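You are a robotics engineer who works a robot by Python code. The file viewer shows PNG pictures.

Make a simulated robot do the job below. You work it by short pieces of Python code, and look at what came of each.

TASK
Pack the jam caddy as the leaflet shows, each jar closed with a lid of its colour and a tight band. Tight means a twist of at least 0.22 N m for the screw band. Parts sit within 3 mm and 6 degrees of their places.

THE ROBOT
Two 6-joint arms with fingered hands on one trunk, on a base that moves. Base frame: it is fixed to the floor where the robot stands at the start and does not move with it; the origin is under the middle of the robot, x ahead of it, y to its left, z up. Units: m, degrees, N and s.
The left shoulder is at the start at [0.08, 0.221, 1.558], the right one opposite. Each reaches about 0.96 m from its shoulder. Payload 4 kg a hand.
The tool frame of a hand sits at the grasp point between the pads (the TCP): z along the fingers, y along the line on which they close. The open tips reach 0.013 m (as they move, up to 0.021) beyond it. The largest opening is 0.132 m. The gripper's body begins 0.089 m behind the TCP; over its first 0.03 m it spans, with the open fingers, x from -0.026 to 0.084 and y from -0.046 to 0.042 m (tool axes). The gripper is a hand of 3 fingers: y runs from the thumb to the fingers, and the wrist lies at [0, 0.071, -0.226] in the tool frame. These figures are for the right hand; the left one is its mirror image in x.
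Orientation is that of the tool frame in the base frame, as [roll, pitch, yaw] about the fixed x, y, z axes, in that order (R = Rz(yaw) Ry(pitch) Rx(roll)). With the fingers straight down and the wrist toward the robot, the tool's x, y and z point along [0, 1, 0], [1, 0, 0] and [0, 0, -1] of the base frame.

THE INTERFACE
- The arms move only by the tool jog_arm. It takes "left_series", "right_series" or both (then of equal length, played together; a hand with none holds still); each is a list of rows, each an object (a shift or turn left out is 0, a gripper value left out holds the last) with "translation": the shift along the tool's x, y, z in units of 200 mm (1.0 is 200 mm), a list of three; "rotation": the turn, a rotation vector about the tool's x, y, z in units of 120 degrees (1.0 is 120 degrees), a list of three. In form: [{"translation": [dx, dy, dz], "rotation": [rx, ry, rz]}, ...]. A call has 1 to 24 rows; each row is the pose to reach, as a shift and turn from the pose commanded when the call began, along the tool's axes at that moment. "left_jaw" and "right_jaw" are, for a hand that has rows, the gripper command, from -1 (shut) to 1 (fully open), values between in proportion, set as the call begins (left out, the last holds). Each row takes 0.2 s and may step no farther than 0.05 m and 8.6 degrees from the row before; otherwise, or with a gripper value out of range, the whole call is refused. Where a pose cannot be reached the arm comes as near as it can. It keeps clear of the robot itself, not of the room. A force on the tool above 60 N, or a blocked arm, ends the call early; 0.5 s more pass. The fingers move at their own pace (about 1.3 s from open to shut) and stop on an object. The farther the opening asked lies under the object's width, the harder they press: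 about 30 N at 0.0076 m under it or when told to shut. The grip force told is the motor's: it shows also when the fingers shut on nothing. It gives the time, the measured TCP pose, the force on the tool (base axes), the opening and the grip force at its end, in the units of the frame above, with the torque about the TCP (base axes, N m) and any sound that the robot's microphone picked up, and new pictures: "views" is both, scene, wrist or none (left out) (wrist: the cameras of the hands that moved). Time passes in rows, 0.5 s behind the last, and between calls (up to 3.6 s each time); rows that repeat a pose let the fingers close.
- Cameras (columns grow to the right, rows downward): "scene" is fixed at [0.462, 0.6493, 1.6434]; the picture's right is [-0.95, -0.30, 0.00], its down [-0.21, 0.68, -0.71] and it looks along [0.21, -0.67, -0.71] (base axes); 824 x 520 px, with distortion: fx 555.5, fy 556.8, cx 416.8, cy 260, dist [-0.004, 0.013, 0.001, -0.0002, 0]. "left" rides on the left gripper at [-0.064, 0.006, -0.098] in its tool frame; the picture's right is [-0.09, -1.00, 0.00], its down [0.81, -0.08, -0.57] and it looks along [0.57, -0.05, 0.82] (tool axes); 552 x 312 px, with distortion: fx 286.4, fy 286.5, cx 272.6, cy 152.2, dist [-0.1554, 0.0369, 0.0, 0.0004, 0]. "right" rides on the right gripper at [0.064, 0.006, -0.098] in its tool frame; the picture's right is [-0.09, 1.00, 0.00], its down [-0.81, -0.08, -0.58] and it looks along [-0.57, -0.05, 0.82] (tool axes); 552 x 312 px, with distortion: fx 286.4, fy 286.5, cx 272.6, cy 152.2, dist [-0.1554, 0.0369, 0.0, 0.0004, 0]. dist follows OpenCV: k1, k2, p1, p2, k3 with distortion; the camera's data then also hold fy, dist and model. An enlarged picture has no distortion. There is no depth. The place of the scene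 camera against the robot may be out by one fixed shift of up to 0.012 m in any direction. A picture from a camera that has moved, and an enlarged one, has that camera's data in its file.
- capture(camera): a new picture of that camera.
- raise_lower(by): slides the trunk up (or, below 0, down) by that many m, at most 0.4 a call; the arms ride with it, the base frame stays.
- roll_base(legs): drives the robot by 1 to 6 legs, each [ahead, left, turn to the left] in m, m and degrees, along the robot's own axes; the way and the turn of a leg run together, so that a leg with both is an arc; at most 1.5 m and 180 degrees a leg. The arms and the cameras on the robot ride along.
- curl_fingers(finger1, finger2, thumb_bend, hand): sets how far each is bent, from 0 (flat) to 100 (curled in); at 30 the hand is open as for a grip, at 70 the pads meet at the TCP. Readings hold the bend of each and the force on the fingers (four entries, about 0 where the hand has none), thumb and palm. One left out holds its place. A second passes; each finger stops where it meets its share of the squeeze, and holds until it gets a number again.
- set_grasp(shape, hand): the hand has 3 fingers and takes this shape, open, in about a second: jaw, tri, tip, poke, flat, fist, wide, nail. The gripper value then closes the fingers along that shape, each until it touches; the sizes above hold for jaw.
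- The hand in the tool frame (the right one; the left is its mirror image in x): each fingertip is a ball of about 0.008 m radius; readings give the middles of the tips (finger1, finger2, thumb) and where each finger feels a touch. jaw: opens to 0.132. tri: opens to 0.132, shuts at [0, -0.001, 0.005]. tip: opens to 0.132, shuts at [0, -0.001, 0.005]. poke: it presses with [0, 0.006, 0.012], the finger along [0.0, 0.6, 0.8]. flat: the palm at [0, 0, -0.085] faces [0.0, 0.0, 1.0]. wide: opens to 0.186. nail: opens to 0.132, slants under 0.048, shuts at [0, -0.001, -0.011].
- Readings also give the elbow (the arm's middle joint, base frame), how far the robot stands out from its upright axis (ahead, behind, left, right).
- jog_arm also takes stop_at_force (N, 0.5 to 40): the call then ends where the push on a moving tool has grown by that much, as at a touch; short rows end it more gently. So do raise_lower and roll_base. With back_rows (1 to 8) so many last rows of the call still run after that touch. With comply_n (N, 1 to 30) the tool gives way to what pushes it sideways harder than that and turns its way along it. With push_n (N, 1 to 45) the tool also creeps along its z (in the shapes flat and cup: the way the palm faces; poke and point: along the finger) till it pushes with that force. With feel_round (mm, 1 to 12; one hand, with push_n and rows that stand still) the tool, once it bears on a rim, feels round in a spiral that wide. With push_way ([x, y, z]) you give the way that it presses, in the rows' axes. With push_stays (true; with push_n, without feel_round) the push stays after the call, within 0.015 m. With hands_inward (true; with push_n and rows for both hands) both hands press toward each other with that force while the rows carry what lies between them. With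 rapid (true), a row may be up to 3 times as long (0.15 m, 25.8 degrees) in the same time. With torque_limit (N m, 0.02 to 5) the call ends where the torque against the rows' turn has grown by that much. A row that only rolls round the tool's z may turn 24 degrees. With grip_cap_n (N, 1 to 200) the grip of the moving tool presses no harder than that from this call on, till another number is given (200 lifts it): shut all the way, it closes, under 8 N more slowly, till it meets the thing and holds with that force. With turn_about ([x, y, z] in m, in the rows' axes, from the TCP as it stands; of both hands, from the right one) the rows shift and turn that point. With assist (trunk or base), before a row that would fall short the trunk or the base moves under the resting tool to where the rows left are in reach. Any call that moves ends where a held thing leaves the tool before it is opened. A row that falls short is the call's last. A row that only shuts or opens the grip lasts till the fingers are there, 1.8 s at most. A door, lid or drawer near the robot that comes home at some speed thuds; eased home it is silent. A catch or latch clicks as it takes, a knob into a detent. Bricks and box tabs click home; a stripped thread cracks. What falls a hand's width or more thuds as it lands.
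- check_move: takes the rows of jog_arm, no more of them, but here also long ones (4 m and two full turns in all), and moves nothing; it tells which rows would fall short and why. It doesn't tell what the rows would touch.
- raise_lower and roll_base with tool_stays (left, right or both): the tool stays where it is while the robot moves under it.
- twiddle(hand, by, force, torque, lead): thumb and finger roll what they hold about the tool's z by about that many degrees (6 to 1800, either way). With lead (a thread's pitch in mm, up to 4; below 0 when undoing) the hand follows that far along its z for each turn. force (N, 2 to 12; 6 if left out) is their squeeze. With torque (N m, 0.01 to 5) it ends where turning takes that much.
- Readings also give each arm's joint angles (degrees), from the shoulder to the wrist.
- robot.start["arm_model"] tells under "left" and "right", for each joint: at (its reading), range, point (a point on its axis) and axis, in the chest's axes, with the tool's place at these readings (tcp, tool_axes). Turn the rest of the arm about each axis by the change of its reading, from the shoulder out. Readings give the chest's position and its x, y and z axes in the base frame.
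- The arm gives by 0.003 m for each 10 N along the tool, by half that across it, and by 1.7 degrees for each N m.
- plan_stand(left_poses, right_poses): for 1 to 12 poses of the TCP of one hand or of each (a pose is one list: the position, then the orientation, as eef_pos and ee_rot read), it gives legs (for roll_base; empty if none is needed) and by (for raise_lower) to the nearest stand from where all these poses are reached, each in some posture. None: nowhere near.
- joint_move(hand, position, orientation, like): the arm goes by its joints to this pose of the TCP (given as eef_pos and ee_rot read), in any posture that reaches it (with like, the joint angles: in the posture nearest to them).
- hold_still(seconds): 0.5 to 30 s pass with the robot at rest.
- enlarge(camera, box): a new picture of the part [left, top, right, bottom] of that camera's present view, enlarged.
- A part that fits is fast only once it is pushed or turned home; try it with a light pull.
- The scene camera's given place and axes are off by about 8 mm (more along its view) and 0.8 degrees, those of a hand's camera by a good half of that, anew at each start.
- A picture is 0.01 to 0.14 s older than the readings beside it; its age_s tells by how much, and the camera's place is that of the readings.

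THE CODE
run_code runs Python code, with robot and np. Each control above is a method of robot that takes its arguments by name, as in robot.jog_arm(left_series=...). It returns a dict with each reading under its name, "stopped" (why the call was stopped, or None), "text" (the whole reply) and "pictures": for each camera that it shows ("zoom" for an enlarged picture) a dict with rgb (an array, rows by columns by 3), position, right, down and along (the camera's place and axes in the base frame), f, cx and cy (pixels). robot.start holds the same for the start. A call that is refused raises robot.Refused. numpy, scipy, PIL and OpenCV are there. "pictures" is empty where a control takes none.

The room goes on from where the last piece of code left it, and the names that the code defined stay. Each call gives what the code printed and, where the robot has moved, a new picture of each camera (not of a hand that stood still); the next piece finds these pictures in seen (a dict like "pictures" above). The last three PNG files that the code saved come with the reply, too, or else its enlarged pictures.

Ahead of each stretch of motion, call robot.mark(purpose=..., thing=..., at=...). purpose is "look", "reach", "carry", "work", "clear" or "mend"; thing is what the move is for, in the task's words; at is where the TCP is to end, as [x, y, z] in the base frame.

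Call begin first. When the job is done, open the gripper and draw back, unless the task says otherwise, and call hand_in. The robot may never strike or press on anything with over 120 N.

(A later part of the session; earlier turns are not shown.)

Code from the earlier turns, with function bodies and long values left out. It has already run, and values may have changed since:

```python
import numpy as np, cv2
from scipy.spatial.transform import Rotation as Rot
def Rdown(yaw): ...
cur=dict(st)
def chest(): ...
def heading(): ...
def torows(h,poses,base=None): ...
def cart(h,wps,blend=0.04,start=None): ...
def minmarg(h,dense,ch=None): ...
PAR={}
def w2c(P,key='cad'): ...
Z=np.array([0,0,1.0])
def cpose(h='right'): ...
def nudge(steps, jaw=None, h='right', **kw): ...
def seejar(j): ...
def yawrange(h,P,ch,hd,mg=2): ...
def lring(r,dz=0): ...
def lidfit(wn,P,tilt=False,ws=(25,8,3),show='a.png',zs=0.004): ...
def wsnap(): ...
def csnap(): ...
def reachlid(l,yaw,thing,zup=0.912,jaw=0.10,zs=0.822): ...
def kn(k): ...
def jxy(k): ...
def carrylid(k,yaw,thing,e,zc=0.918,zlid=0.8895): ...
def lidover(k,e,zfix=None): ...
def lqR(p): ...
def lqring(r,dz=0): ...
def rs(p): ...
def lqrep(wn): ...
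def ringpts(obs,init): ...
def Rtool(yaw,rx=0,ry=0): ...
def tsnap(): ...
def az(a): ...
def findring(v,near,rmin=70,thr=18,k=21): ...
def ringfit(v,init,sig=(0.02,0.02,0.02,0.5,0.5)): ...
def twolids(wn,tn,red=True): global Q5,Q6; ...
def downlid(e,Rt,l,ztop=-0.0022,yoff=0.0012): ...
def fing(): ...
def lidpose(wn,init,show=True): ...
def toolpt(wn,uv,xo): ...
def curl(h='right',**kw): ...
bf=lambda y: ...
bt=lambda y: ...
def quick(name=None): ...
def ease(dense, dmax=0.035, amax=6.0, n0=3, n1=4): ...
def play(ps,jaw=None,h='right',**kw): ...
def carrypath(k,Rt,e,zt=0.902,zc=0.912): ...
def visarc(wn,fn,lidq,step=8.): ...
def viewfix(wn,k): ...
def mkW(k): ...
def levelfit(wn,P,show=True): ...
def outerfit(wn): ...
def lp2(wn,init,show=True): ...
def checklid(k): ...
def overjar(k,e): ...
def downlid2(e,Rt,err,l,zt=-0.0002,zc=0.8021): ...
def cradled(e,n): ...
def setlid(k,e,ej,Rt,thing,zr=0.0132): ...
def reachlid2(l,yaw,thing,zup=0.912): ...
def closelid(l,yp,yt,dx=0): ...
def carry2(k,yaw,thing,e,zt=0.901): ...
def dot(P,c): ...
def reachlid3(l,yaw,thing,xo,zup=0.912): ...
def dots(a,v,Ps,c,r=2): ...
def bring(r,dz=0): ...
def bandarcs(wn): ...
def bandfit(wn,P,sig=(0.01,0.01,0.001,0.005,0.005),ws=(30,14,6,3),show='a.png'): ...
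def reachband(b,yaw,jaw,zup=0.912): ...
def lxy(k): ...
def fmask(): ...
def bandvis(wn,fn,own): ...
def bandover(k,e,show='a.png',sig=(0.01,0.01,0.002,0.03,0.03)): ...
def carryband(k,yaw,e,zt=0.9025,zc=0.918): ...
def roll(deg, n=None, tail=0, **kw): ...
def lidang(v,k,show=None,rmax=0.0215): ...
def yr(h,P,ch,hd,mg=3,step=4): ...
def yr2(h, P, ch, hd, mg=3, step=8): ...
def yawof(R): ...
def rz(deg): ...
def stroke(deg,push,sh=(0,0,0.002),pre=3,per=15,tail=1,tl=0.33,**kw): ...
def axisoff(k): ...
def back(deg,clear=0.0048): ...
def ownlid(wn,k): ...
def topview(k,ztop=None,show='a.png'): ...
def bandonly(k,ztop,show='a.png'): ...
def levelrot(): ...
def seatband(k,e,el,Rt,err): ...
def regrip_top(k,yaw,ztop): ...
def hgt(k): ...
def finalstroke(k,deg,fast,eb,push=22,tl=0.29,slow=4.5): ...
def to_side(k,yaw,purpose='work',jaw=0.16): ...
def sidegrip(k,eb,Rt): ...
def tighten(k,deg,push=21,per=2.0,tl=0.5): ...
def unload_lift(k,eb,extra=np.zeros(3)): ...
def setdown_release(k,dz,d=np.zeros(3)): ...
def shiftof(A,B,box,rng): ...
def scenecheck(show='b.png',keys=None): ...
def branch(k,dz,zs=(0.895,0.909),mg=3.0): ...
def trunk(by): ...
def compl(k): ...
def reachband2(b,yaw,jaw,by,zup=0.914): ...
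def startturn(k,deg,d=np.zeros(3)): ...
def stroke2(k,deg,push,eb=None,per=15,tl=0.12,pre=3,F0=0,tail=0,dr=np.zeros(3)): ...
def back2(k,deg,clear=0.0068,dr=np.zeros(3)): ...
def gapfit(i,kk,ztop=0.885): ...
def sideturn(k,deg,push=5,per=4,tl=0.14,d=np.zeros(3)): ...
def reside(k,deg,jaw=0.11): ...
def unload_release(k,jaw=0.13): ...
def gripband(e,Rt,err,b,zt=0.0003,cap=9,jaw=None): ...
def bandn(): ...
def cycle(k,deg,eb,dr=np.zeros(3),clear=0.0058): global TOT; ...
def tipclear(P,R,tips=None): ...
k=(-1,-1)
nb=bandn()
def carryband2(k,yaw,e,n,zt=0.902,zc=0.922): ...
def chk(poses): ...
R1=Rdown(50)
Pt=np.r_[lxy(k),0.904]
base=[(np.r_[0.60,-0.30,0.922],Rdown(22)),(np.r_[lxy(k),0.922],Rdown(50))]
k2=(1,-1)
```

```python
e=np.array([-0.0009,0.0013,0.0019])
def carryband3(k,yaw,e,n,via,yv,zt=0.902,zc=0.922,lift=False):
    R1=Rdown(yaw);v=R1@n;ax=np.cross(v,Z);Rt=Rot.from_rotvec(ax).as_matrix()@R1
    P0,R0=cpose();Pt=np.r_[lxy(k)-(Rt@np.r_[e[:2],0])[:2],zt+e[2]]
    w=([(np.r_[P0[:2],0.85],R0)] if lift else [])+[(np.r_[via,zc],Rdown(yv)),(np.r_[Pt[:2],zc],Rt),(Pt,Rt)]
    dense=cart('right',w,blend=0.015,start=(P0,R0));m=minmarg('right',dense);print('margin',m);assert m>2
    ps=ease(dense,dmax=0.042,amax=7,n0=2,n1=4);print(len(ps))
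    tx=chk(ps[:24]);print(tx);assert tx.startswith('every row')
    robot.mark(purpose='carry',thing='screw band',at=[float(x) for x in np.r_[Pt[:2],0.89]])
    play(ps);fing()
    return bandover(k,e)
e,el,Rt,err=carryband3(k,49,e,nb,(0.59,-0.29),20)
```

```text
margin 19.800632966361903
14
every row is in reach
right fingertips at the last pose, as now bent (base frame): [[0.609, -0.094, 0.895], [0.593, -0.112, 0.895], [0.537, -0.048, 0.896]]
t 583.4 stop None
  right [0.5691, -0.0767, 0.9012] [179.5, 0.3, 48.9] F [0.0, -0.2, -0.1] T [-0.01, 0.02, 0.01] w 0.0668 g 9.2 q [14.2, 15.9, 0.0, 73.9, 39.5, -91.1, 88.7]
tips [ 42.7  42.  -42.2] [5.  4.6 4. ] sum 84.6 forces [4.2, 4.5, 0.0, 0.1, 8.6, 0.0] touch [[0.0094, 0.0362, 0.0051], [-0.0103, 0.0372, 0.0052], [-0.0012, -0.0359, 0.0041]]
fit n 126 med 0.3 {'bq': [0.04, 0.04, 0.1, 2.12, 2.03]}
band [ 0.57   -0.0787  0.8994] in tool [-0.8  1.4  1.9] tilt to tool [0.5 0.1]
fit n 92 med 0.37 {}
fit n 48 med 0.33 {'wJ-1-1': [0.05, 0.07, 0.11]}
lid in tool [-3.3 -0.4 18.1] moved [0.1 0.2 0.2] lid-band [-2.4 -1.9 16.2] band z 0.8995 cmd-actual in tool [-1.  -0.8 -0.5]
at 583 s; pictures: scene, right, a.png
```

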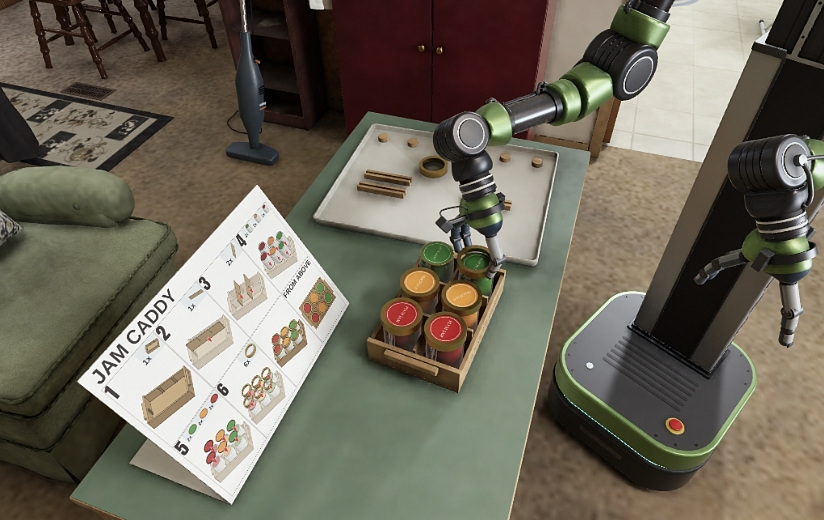

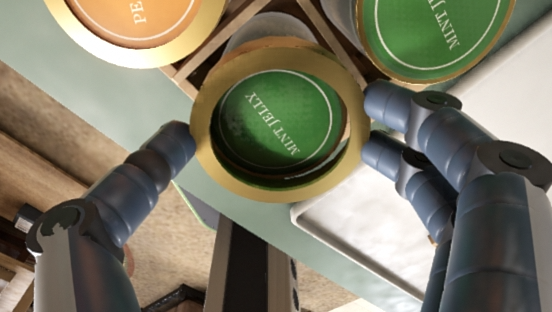

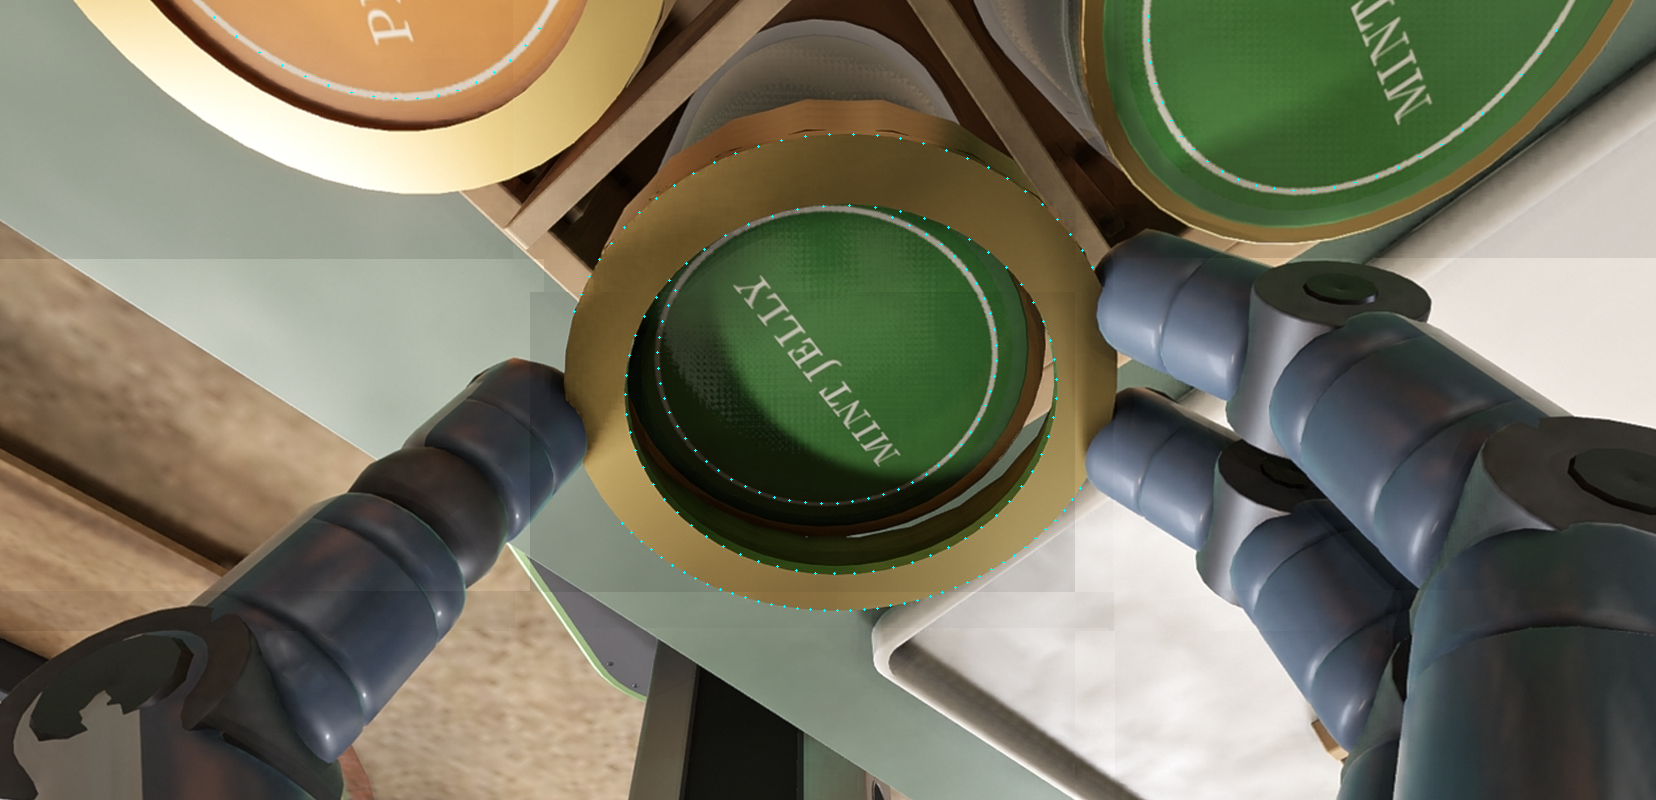

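```python
d=Rt@np.r_[(el-e)[:2],0]-0.6*err;d[2]=0;print(np.round(d*1000,1))
nudge([Z*0.0015+d*0.3,Z*0.0018+d*0.9]);fing()
e,el,Rt,err=bandover(k,e)
```

```text
[-2.2 -0.4  0. ]
t 584.1 stop None
  right [0.5679, -0.077, 0.9025] [179.5, 0.2, 48.9] F [-0.5, -0.6, -0.4] T [-0.03, 0.01, 0.0] w 0.0667 g 9.3 q [14.1, 15.7, 0.0, 74.4, 39.5, -91.1, 88.9]
tips [ 42.7  42.  -42.2] [5.  4.6 4. ] sum 84.6 forces [4.2, 4.5, 0.0, 0.1, 8.6, 0.0] touch [[0.009, 0.0359, 0.0051], [-0.0101, 0.0371, 0.0047], [-0.0009, -0.0359, 0.0039]]
fit n 126 med 0.29 {'bq': [0.04, 0.03, 0.1, 2.16, 1.98]}
band [ 0.5683 -0.0786  0.9003] in tool [-0.8  1.4  1.9] tilt to tool [ 0.4 -0.2]
fit n 84 med 0.4 {}
fit n 42 med 0.26 {'wJ-1-1': [0.07, 0.08, 0.12]}
lid in tool [-2.7  0.5 19.3] moved [-0.  -0.1 -0. ] lid-band [-1.8 -1.  17.4] band z 0.9006 cmd-actual in tool [-1.7 -0.7 -1.4]
at 584 s; pictures: scene, a.png
```

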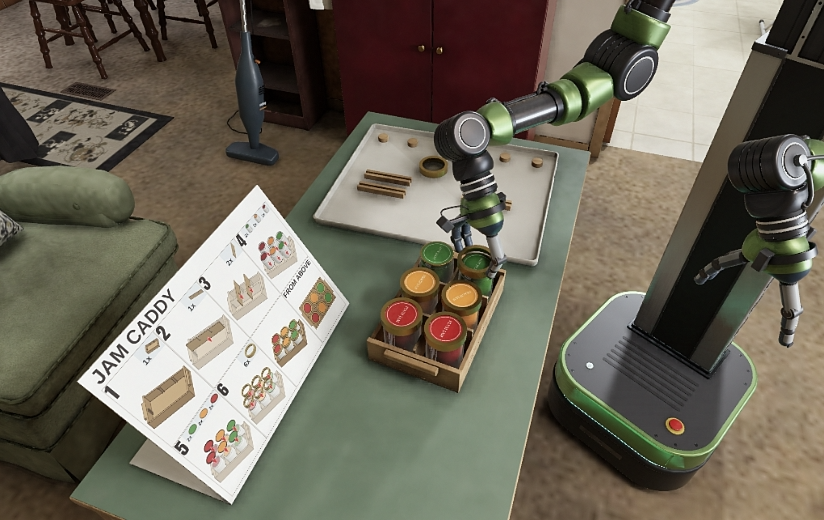

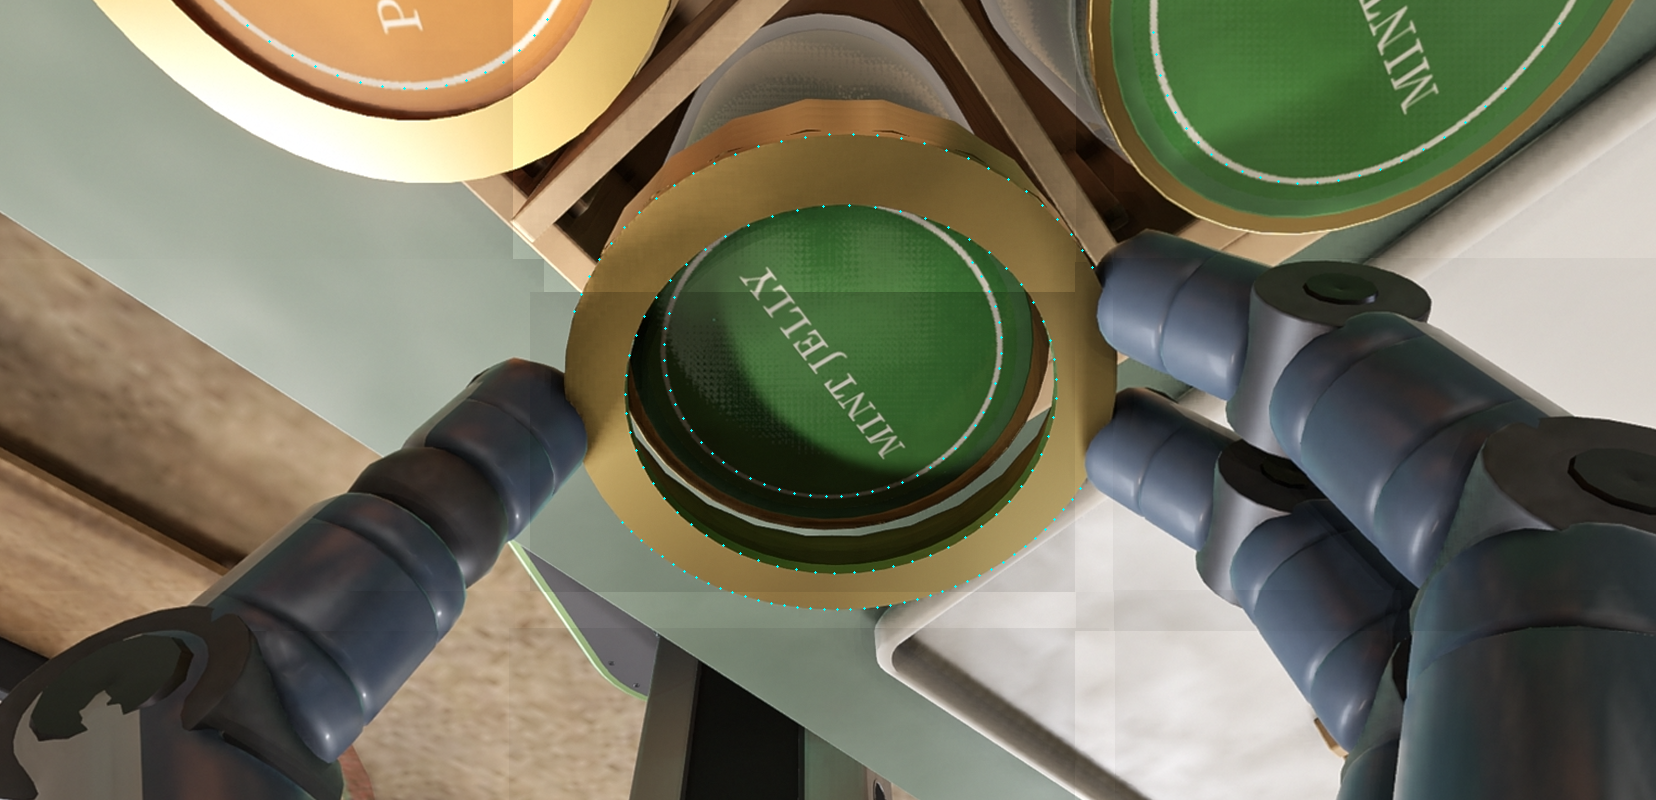

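```python
e,el,Rt,err=seatband(k,e,el,Rt,err*0.35);print(np.round(w2c(PAR['w'+kn(k)])*1000,1),np.round(w2c(PAR['bq'][:3])*1000,1),np.round(np.degrees(PAR['bq'][3:]),1))
```

```text
level by [ 0.  0. -0.]
[-1.2 -0.4  0. ]
t 585.9 stop stopped in row 7 (right hand): the force on the tool changed by as much as was asked; the commanded pose now lies on the row's line, as far along as the tool got
  right [0.5669, -0.0768, 0.8919] [179.6, 0.2, 49.1] F [-0.3, -0.6, 1.1] T [0.0, 0.03, 0.0] w 0.0663 g 8.5 q [14.0, 15.8, 0.0, 72.7, 39.5, -89.9, 88.0]
    ["stopped in row 7 (right hand): the force on the tool changed by as much as was asked; the commanded pose now lies on the row's line, as far along as the tool got"]
tips [ 42.7  42.  -42.2] [5.  4.6 4. ] sum 84.6 forces [4.6, 5.1, 0.0, 0.1, 8.8, 0.0] touch [[0.009, 0.0357, 0.0048], [-0.01, 0.0367, 0.004], [-0.0007, -0.0356, 0.0041]]
fit n 124 med 0.26 {'bq': [0.04, 0.04, 0.09, 2.05, 1.99]}
band [ 0.567  -0.0793  0.8906] in tool [-1.3  1.3  1.6] tilt to tool [ 0.5 -0.5]
fit n 89 med 0.35 {}
fit n 47 med 0.27 {'wJ-1-1': [0.05, 0.06, 0.09]}
lid in tool [-1.4  1.4 10. ] moved [-0.  -0.  -0.1] lid-band [-0.1  0.1  8.3] band z 0.8914 cmd-actual in tool [ 0.6 -0.4  0.3]
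[-41.7 -82.6 883.1] [-41.8 -82.4 891.4] [ 0.2 -0.2]
at 586 s; pictures: scene, right, a.png
```

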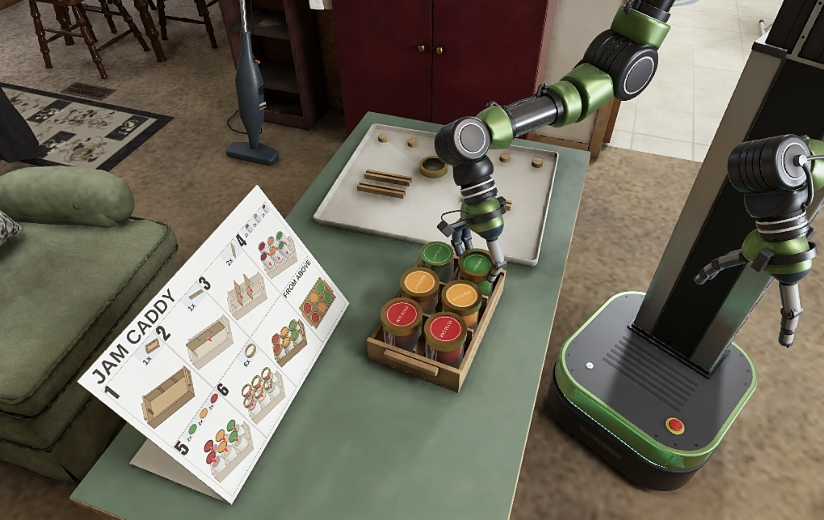

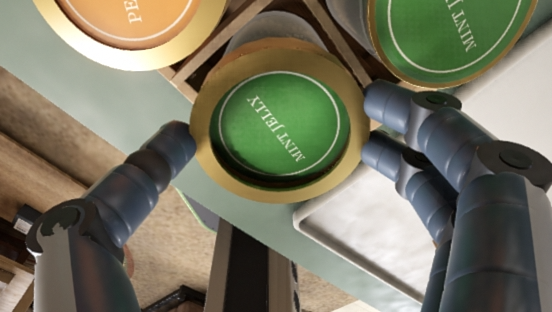

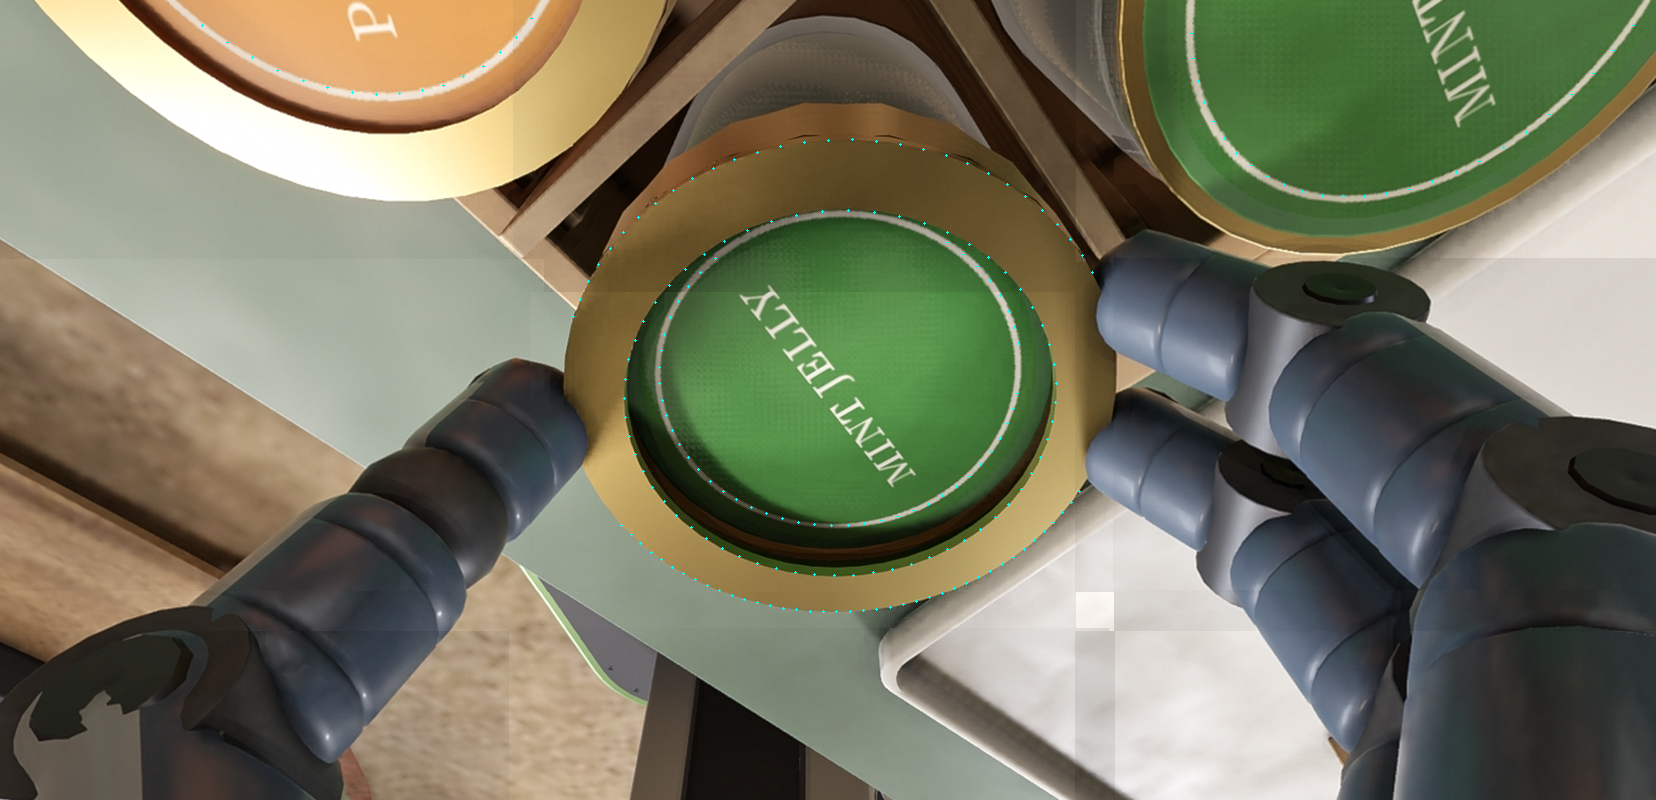

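```python
d=-(rz(-26)@Rt-Rt)@np.r_[e[:2],0]+compl(k)*2.5;d[2]=0;print(d,compl(k))
r=startturn(k,26,d);fing();TOT=26
if not r['stopped']:
    e,el,Rt,err=bandover(k,e);print(np.round(w2c(PAR['bq'][:3])*1000,1),np.round(np.degrees(PAR['bq'][3:]),1))
    if np.linalg.norm(np.degrees(PAR['bq'][3:]))<1.2 and PAR['bq'][2]<0.892:
        r=regrip_top(k,86,0.891);fing()
        eb,Rt=topview(k,0.891);print(eb,hgt(k))
```

```text
[0.0011 0.0003 0.    ] [0.0001 0.0002 0.0004]
t 587.4 stop None
  right [0.5676, -0.0765, 0.892] [179.8, -0.1, 22.9] F [0.4, -0.7, 4.4] T [-0.1, -0.02, 0.04] w 0.0662 g 8.8 q [13.4, 10.6, 0.0, 79.4, 37.0, -74.1, 109.9]
tips [ 42.7  42.  -42.2] [5.  4.6 4. ] sum 84.6 forces [4.9, 5.0, 0.0, 0.1, 8.5, 0.1] touch [[0.009, 0.0362, 0.0048], [-0.0092, 0.0371, 0.0048], [0.0003, -0.0345, 0.0041]]
fit n 124 med 0.26 {'bq': [0.05, 0.03, 0.1, 1.97, 2.21]}
band [ 0.5664 -0.079   0.8905] in tool [-1.3  1.5  1.2] tilt to tool [ 0.4 -0.2]
fit n 71 med 0.6 {}
fit n 38 med 0.31 {'wJ-1-1': [0.1, 0.04, 0.11]}
lid in tool [-1.5  1.1  9.4] moved [0.1 0.2 0.2] lid-band [-0.3 -0.4  8.2] band z 0.8915 cmd-actual in tool [ 0.9 -0.3 -0.3]
[-41.2 -82.6 891.5] [ 0.3 -0.2]
t 588.7 stop None
  right [0.5666, -0.0748, 0.9096] [179.7, 0.0, 26.8] F [0.3, 0.3, 0.1] T [-0.02, 0.0, -0.01] w 0.0731 g 0.1 q [13.3, 11.2, 0.0, 81.8, 37.4, -78.8, 108.5]
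t 590.8 stop None
  right [0.5682, -0.0821, 0.908] [180.0, 0.0, 86.2] F [0.0, 0.5, 0.0] T [0.0, -0.02, 0.0] w 0.058 g 0.0 q [12.9, 22.5, 0.0, 65.3, 33.1, -111.3, 58.0]
tips [ 37.3  37.3 -38. ] [5.2 5.3 4.5] sum 75.3 forces [0.0, 0.0, 0.0, 0.0, 0.0, 0.0] touch 
fit n 128 med 0.28 {'bq': [0.03, 0.04, 0.12, 2.96, 2.27]}
band [ 0.567  -0.0795  0.8909] in tool [ 2.2 -1.8 17.2] tilt to tool [0.2 0.1]
lid (u,v) [-41.8 -82.3 883.3] moved [-0.1  0.1  0. ] band over lid [ 0.  -0.2  7.5] tilt [-0.1  0.2] text 77.6
[ 0.0022 -0.0018  0.0172] 7.520444564432349
at 591 s; pictures: scene, right, a.png
```

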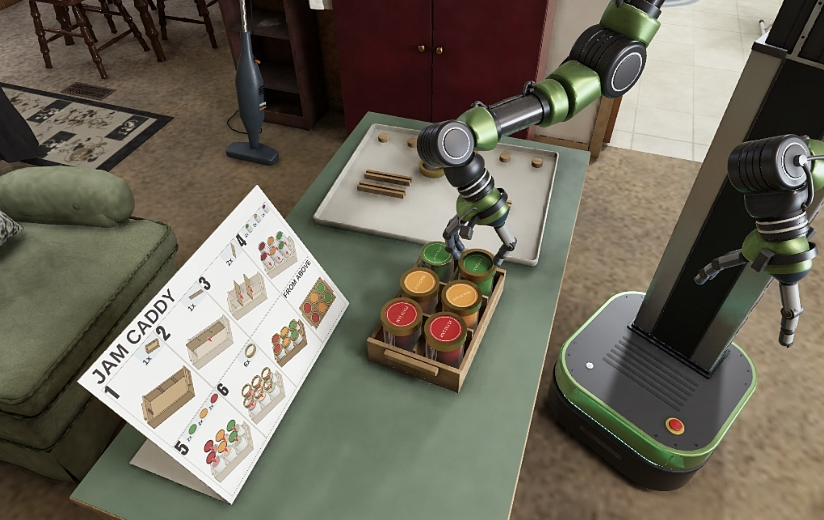

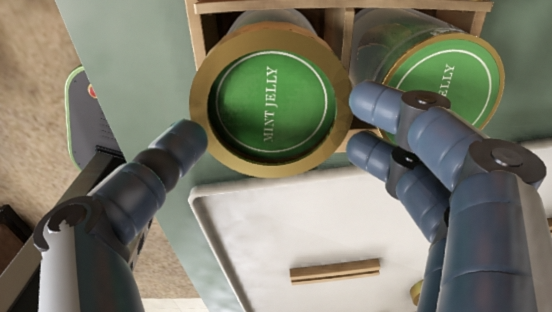

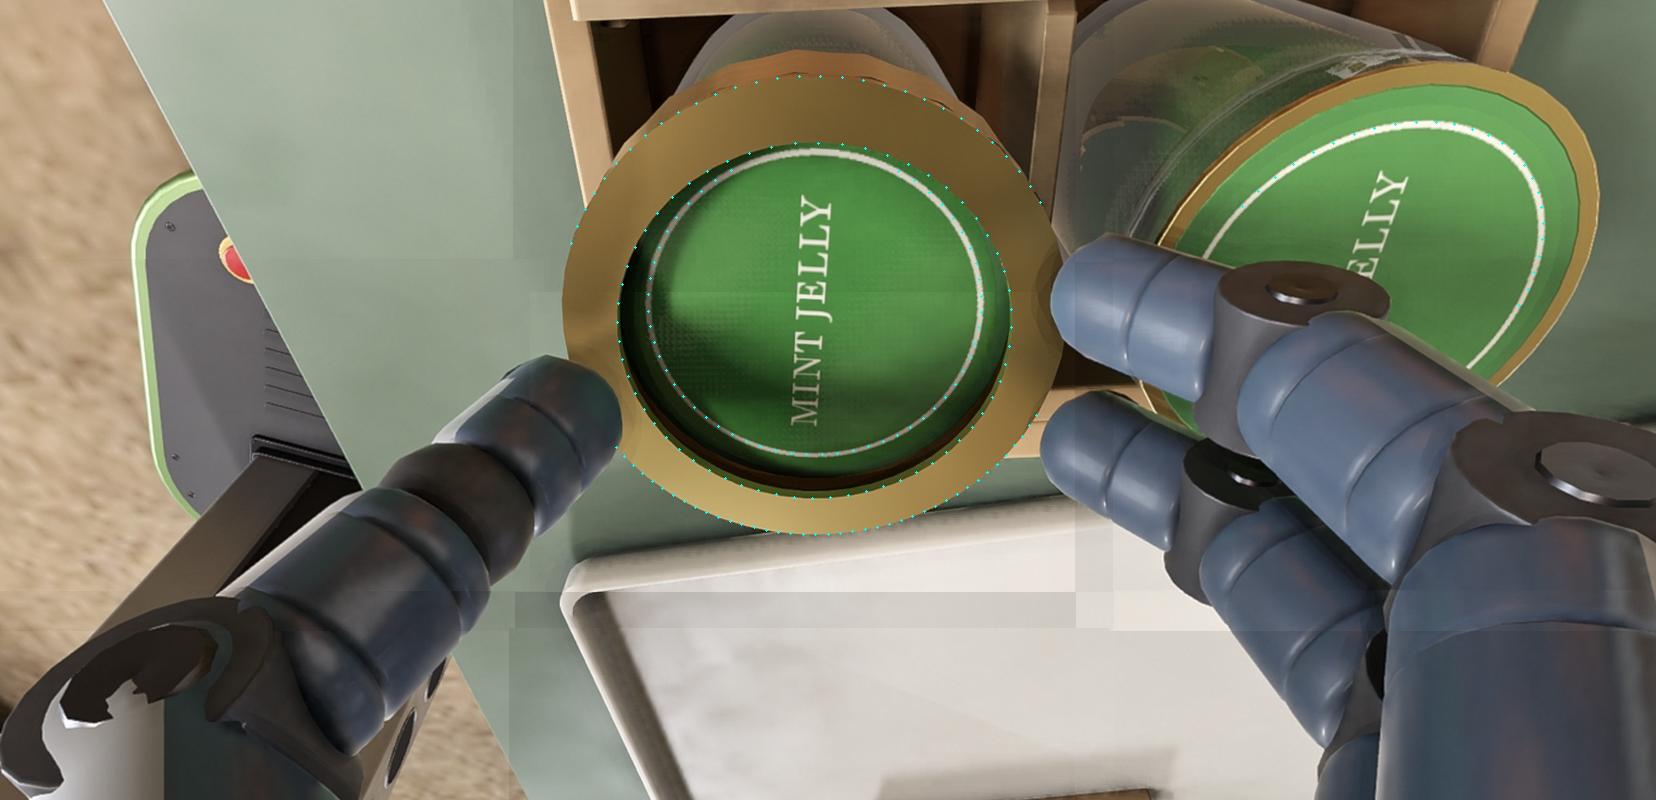

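```python
eb=cycle(k,109,eb*np.array([1.3,1.3,1]),np.array([0.0005,0.0002,0]))
```

```text
t 593.5 stop None
  right [0.5655, -0.079, 0.9001] [-179.9, -0.1, -22.6] F [-1.7, -0.4, 5.2] T [0.2, -0.03, 0.07] w 0.058 g 0.0 q [8.0, 4.6, 0.0, 88.3, 11.0, -54.1, 162.7]
tips [ 37.3  37.3 -38. ] [5.2 5.3 4.5] sum 75.3 forces [0.5, 0.4, 0.1, 0.1, 5.2, 0.0] touch [[0.0106, 0.0324, 0.0105], [-0.0103, 0.0334, 0.0106], [-0.0004, -0.0381, 0.0124]]
end TCP - band [-1.5  0.5  9.2]
t 595.8 stop None
  right [0.5663, -0.0793, 0.9072] [-179.7, 0.0, 86.2] F [-0.2, -0.7, 0.1] T [-0.03, -0.01, 0.02] w 0.0583 g 0.1 q [12.8, 22.8, 0.0, 64.5, 33.3, -110.8, 57.9]
fit n 127 med 0.27 {'bq': [0.03, 0.05, 0.12, 2.94, 2.34]}
band [ 0.5669 -0.0793  0.8895] in tool [ 1.   0.2 16.8] tilt to tool [-0.1  0.3]
lid (u,v) [-42.2 -83.1 882.7] moved [-0.5 -0.8 -0.7] band over lid [0.3 0.8 6.8] tilt [-0.3  0.3] text 77.4
TOT 135 band moved [-0.2   0.21 -1.41] band (u,v) [-42.  -82.3 889.5]
at 596 s; pictures: scene, a.png
```

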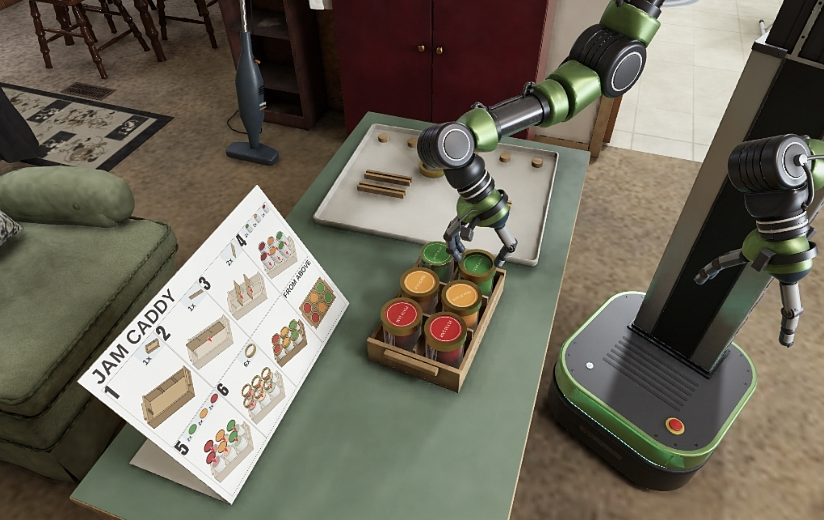

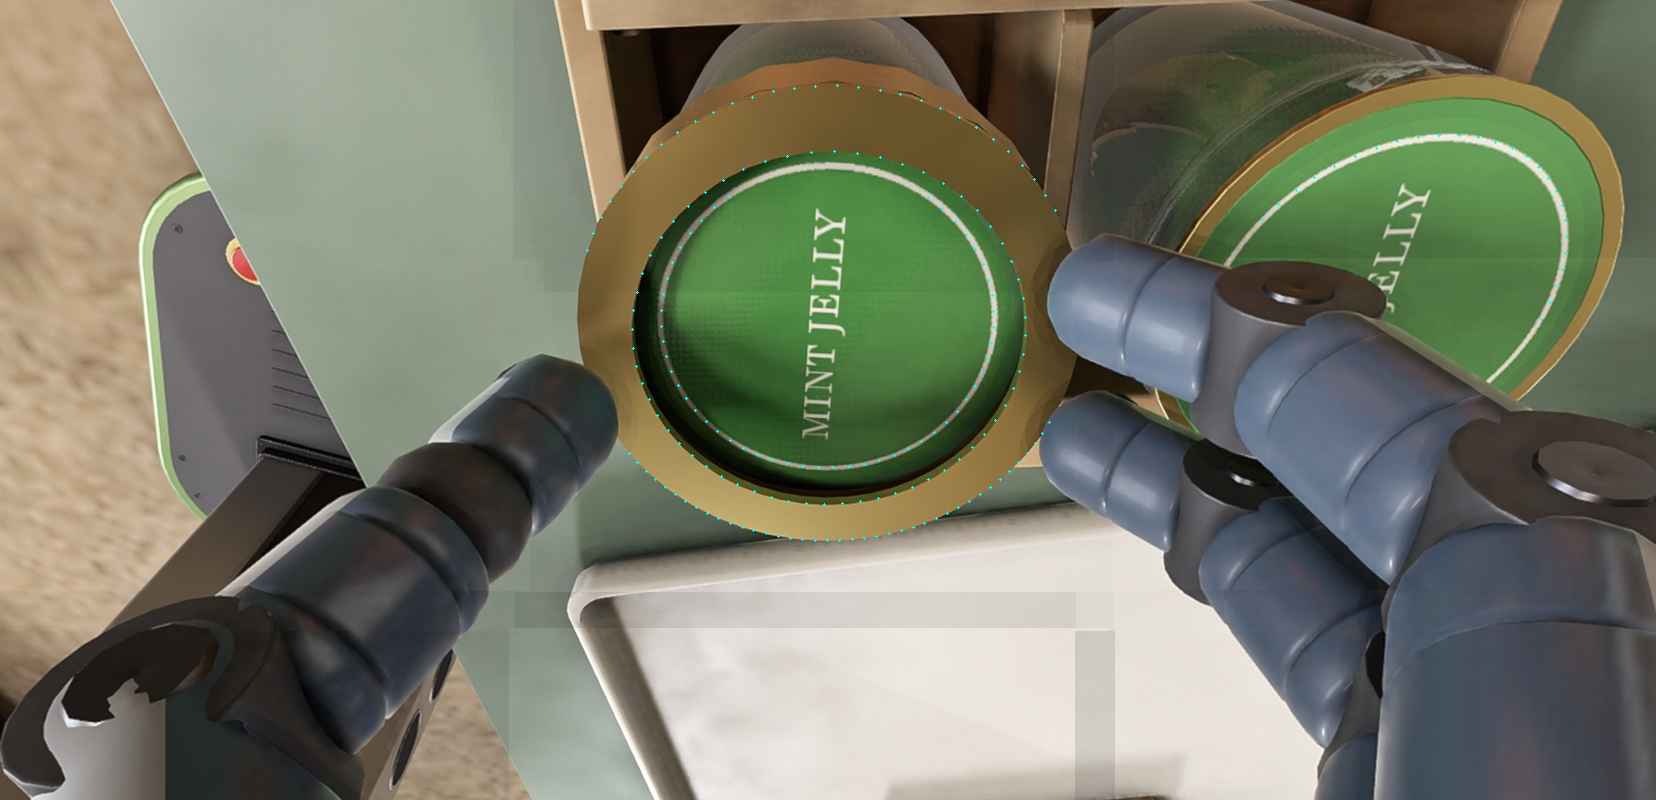

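```python
DR=np.array([0.0009,0.0002,0])
eb=cycle(k,109,eb,DR)
if eb is not None: eb=cycle(k,109,eb,DR)
if eb is not None:
    r=stroke2(k,106,7,eb,pre=2,dr=DR);print(r['stopped']);TOT+=106
    eb,Rt=topview(k,0.8852);print(eb,hgt(k),TOT)
    if not r['stopped']:
        eb,Rt=to_side(k,43,jaw=0.15);print(eb,hgt(k));print(tipclear(PAR['bq'][:3]-Rt@np.array([0,0.001,0]),Rt))
```

```text
t 598.6 stop None
  right [0.567, -0.0795, 0.899] [-180.0, 0.2, -22.7] F [-0.5, 0.1, 5.9] T [-0.04, 0.04, 0.07] w 0.058 g 0.1 q [8.1, 4.8, 0.0, 87.8, 11.2, -54.1, 162.7]
tips [ 37.5  37.3 -38. ] [4.9 5.3 4.5] sum 75.4 forces [0.8, 3.0, 0.0, 0.0, 2.5, 0.1] touch [[0.0098, 0.0354, 0.0124], [-0.0112, 0.0357, 0.0116], [0.0001, -0.036, 0.0107]]
end TCP - band [ 0.1 -0.2  9.5]
t 600.8 stop None
  right [0.5665, -0.079, 0.9051] [-179.9, 0.0, 86.5] F [0.3, 0.4, -1.2] T [0.0, 0.04, 0.02] w 0.0575 g 0.2 q [12.6, 22.7, 0.0, 64.6, 33.2, -110.8, 57.9]
fit n 125 med 0.24 {'bq': [0.03, 0.04, 0.12, 2.77, 2.33]}
band [ 0.567  -0.0794  0.8881] in tool [ 0.5  0.6 17.4] tilt to tool [ 0.1 -0.1]
lid (u,v) [-42.1 -82.9 883.4] moved [0.1 0.2 0.7] band over lid [0.4 0.4 4.7] tilt [0.  0.3] text 77.5
TOT 244 band moved [ 0.15 -0.17 -1.32] band (u,v) [-41.8 -82.5 888.1]
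t 603.5 stop None
  right [0.5666, -0.0789, 0.8972] [179.8, 0.2, -22.7] F [-2.2, -0.1, 5.9] T [0.04, 0.02, 0.02] w 0.0585 g 0.1 q [8.1, 4.8, 0.0, 87.5, 11.2, -53.9, 162.7]
tips [ 36.3  37.3 -38. ] [4.6 5.3 4.5] sum 74.8 forces [1.5, 0.9, 0.1, 0.1, 3.3, 0.1] touch [[0.0115, 0.0338, 0.0117], [-0.0104, 0.0344, 0.0104], [-0.0003, -0.0367, 0.011]]
end TCP - band [-0.4  0.5  9.1]
t 605.7 stop None
  right [0.5653, -0.0783, 0.9024] [-179.9, 0.1, 86.4] F [0.3, -0.8, 0.3] T [-0.01, -0.05, -0.02] w 0.0574 g 0.0 q [12.6, 22.9, 0.0, 63.8, 33.0, -110.2, 57.6]
fit n 124 med 0.26 {'bq': [0.03, 0.05, 0.12, 2.72, 2.28]}
band [ 0.5669 -0.0792  0.8868] in tool [-0.   0.8 15.6] tilt to tool [ 0.1 -0.1]
lid (u,v) [-42.4 -82.8 883.3] moved [-0.3  0.1 -0.1] band over lid [0.6 0.5 3.5] tilt [0.  0.2] text 77.3
TOT 353 band moved [-0.05  0.23 -1.38] band (u,v) [-41.9 -82.2 886.8]
t 608.4 stop None
  right [0.5668, -0.0795, 0.8957] [179.9, 0.2, -19.6] F [-0.7, -1.0, 6.1] T [-0.04, -0.02, 0.09] w 0.0583 g 0.0 q [8.6, 5.1, 0.0, 87.0, 14.0, -54.3, 158.1]
tips [ 36.8  37.6 -38. ] [6.2 6.1 4.5] sum 75.2 forces [2.4, 1.3, 0.0, 0.0, 2.9, 0.0] touch [[0.0105, 0.034, 0.0111], [-0.0111, 0.0345, 0.0118], [0.0002, -0.0358, 0.0112]]
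end TCP - band [-0.1 -0.3  8.9]
None
fit n 129 med 0.24 {'bq': [0.04, 0.03, 0.1, 2.02, 2.28]}
band [ 0.567  -0.0802  0.8861] in tool [-0.1  0.  10.9] tilt to tool [ 0.1 -0.2]
lid (u,v) [-42.8 -83.6 883.3] moved [-0.4 -0.8 -0. ] band over lid [1.1 0.3 2.9] tilt [0.1 0. ] text 76.9
[-0.0001  0.      0.0109] 2.8519743744862547 459
t 609.4 stop None
  right [0.5674, -0.0781, 0.9017] [179.8, 0.1, -19.7] F [0.9, -0.5, 0.1] T [0.01, 0.01, 0.01] w 0.0571 g 0.0 q [8.4, 5.0, 0.0, 88.1, 13.5, -55.4, 158.9]
t 611.5 stop None
  right [0.566, -0.0786, 0.9019] [179.9, -0.1, 42.8] F [-0.2, 0.2, 0.0] T [-0.02, 0.01, 0.02] w 0.0743 g 0.0 q [14.4, 13.7, 0.0, 77.0, 39.9, -87.5, 93.5]
tips [ 46.5  45.9 -47.2] [4.7 5.1 4.6] sum 93.4 forces [0.0, 0.0, 0.0, 0.0, 0.0, 0.0] touch 
fit n 128 med 0.24 {'bq': [0.04, 0.04, 0.11, 2.48, 2.44]}
band [ 0.567  -0.0787  0.885 ] in tool [ 0.5 -0.6 16.7] tilt to tool [0.1 0.2]
lid (u,v) [-42.1 -82.2 883.6] moved [0.8 1.4 0.3] band over lid [0.2 0.4 1.5] tilt [0.  0.1] text 76.9
[ 0.0005 -0.0006  0.0167] 1.4603454934413174
[((1, -1), 45.2), ((1, -1), 68.0), ((-1, 0), 63.4)]
at 612 s; pictures: scene, right, a.png
```

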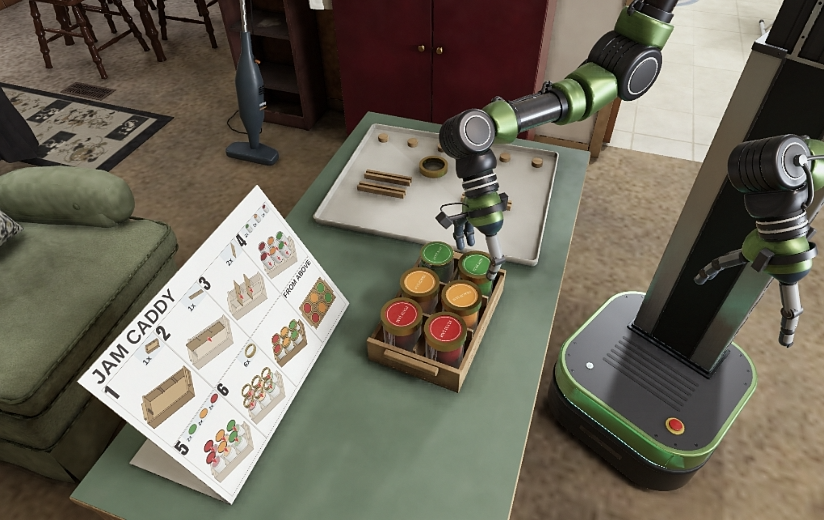

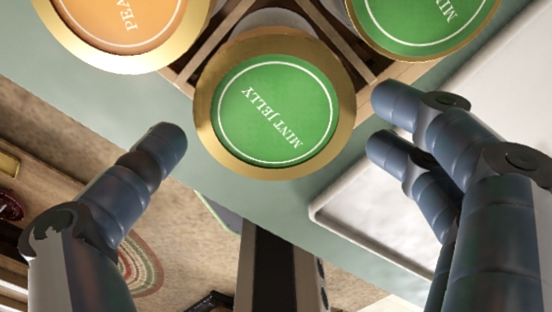

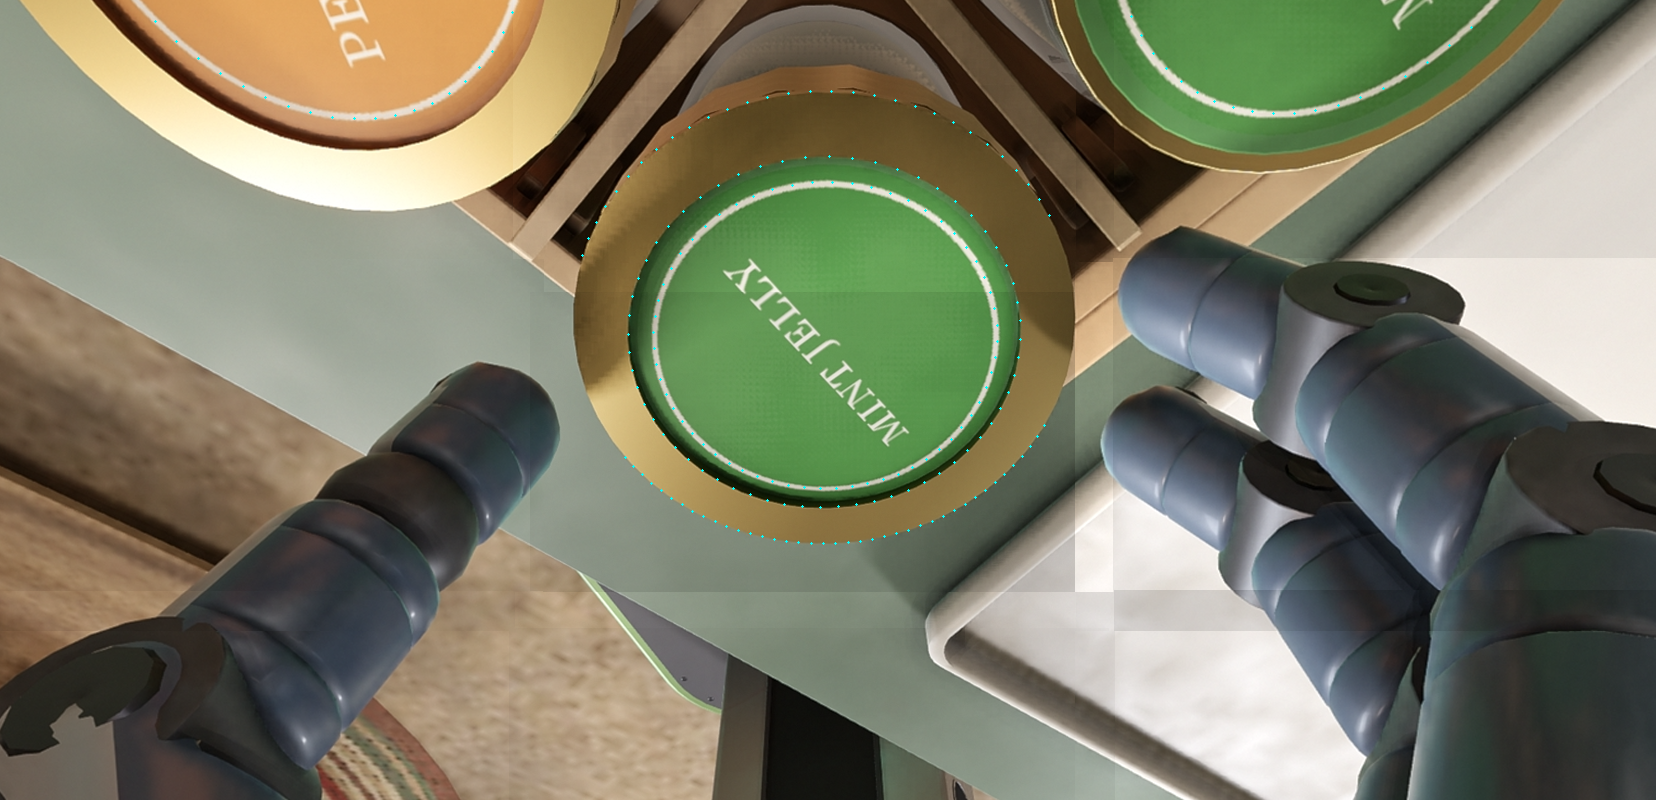

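```python
eb,Rt=sidegrip(k,eb,Rt);print(eb,hgt(k))
if eb is not None and abs(eb[0])<0.0025 and abs(eb[1])<0.003 and abs(eb[2])<0.003:
    r=tighten(k,18);print(r['stopped']);TOT+=18
    eb,Rt=topview(k,0.8848);print(eb,hgt(k),np.round(w2c(PAR['bq'][:3])*1000,1))
```

```text
[-0.2  1.   0. ] 17.6
t 612.9 stop None
  right [0.5661, -0.0782, 0.8836] [179.9, 0.0, 42.8] F [0.3, -0.4, 0.6] T [0.02, 0.01, 0.01] w 0.0743 g 0.0 q [14.2, 14.2, 0.0, 73.4, 40.0, -85.1, 91.7]
t 614.4 stop None
  right [0.566, -0.078, 0.8832] [179.8, 0.0, 42.8] F [-0.4, 0.0, -0.3] T [-0.02, -0.02, 0.01] w 0.0647 g 24.6 q [14.2, 14.2, 0.0, 73.3, 39.9, -85.0, 91.7]
tips [ 41.9  42.3 -40.2] [4.6 5.4 3. ] sum 82.3 forces [12.4, 12.4, 0.0, 0.0, 25.7, 0.0] touch [[0.0099, 0.0369, 0.0051], [-0.0105, 0.037, 0.005], [-0.0004, -0.0349, 0.0033]]
fit n 127 med 0.26 {'bq': [0.04, 0.03, 0.08, 1.92, 1.9]}
band [ 0.5681 -0.0794  0.8857] in tool [ 0.5  1.9 -1.1] tilt to tool [ 0.5 -0.1]
lid (u,v) [-41.6 -82.9 883.4] moved [ 0.5 -0.8 -0.2] band over lid [0.9 0.5 2.3] tilt [0.4 0.2] text 76.8
[ 0.0005  0.0019 -0.0011] 2.253981706454744
guide [-0.5 -0.1  0. ]
t 618.0 stop None
  right [0.5661, -0.0791, 0.8805] [-180.0, -0.8, 25.7] F [2.1, -0.4, 21.5] T [-0.21, -0.09, 0.35] w 0.0646 g 24.9 q [13.5, 10.7, 0.0, 77.2, 38.0, -73.7, 105.8]
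tips [ 41.9  41.9 -40.2] [3.7 3.  3. ] sum 82.1 forces [15.0, 14.2, 0.0, 0.0, 27.7, 0.0] touch [[0.0111, 0.0368, 0.0046], [-0.0114, 0.0366, 0.0045], [0.001, -0.0348, 0.0036]]
None
fit n 127 med 0.32 {'bq': [0.04, 0.03, 0.08, 1.85, 1.99]}
band [ 0.5673 -0.0805  0.8845] in tool [ 1.1  2.2 -3.9] tilt to tool [0.2 0.6]
lid (u,v) [-41.6 -84.2 882.8] moved [-0.2 -1.3 -0.6] band over lid [0.4 0.8 1.7] tilt [ 0.2 -0.1] text 69.1
[ 0.0011  0.0022 -0.0039] 1.7390806816699467 [-41.4 -83.4 884.5]
at 618 s; pictures: scene, right, a.png
```

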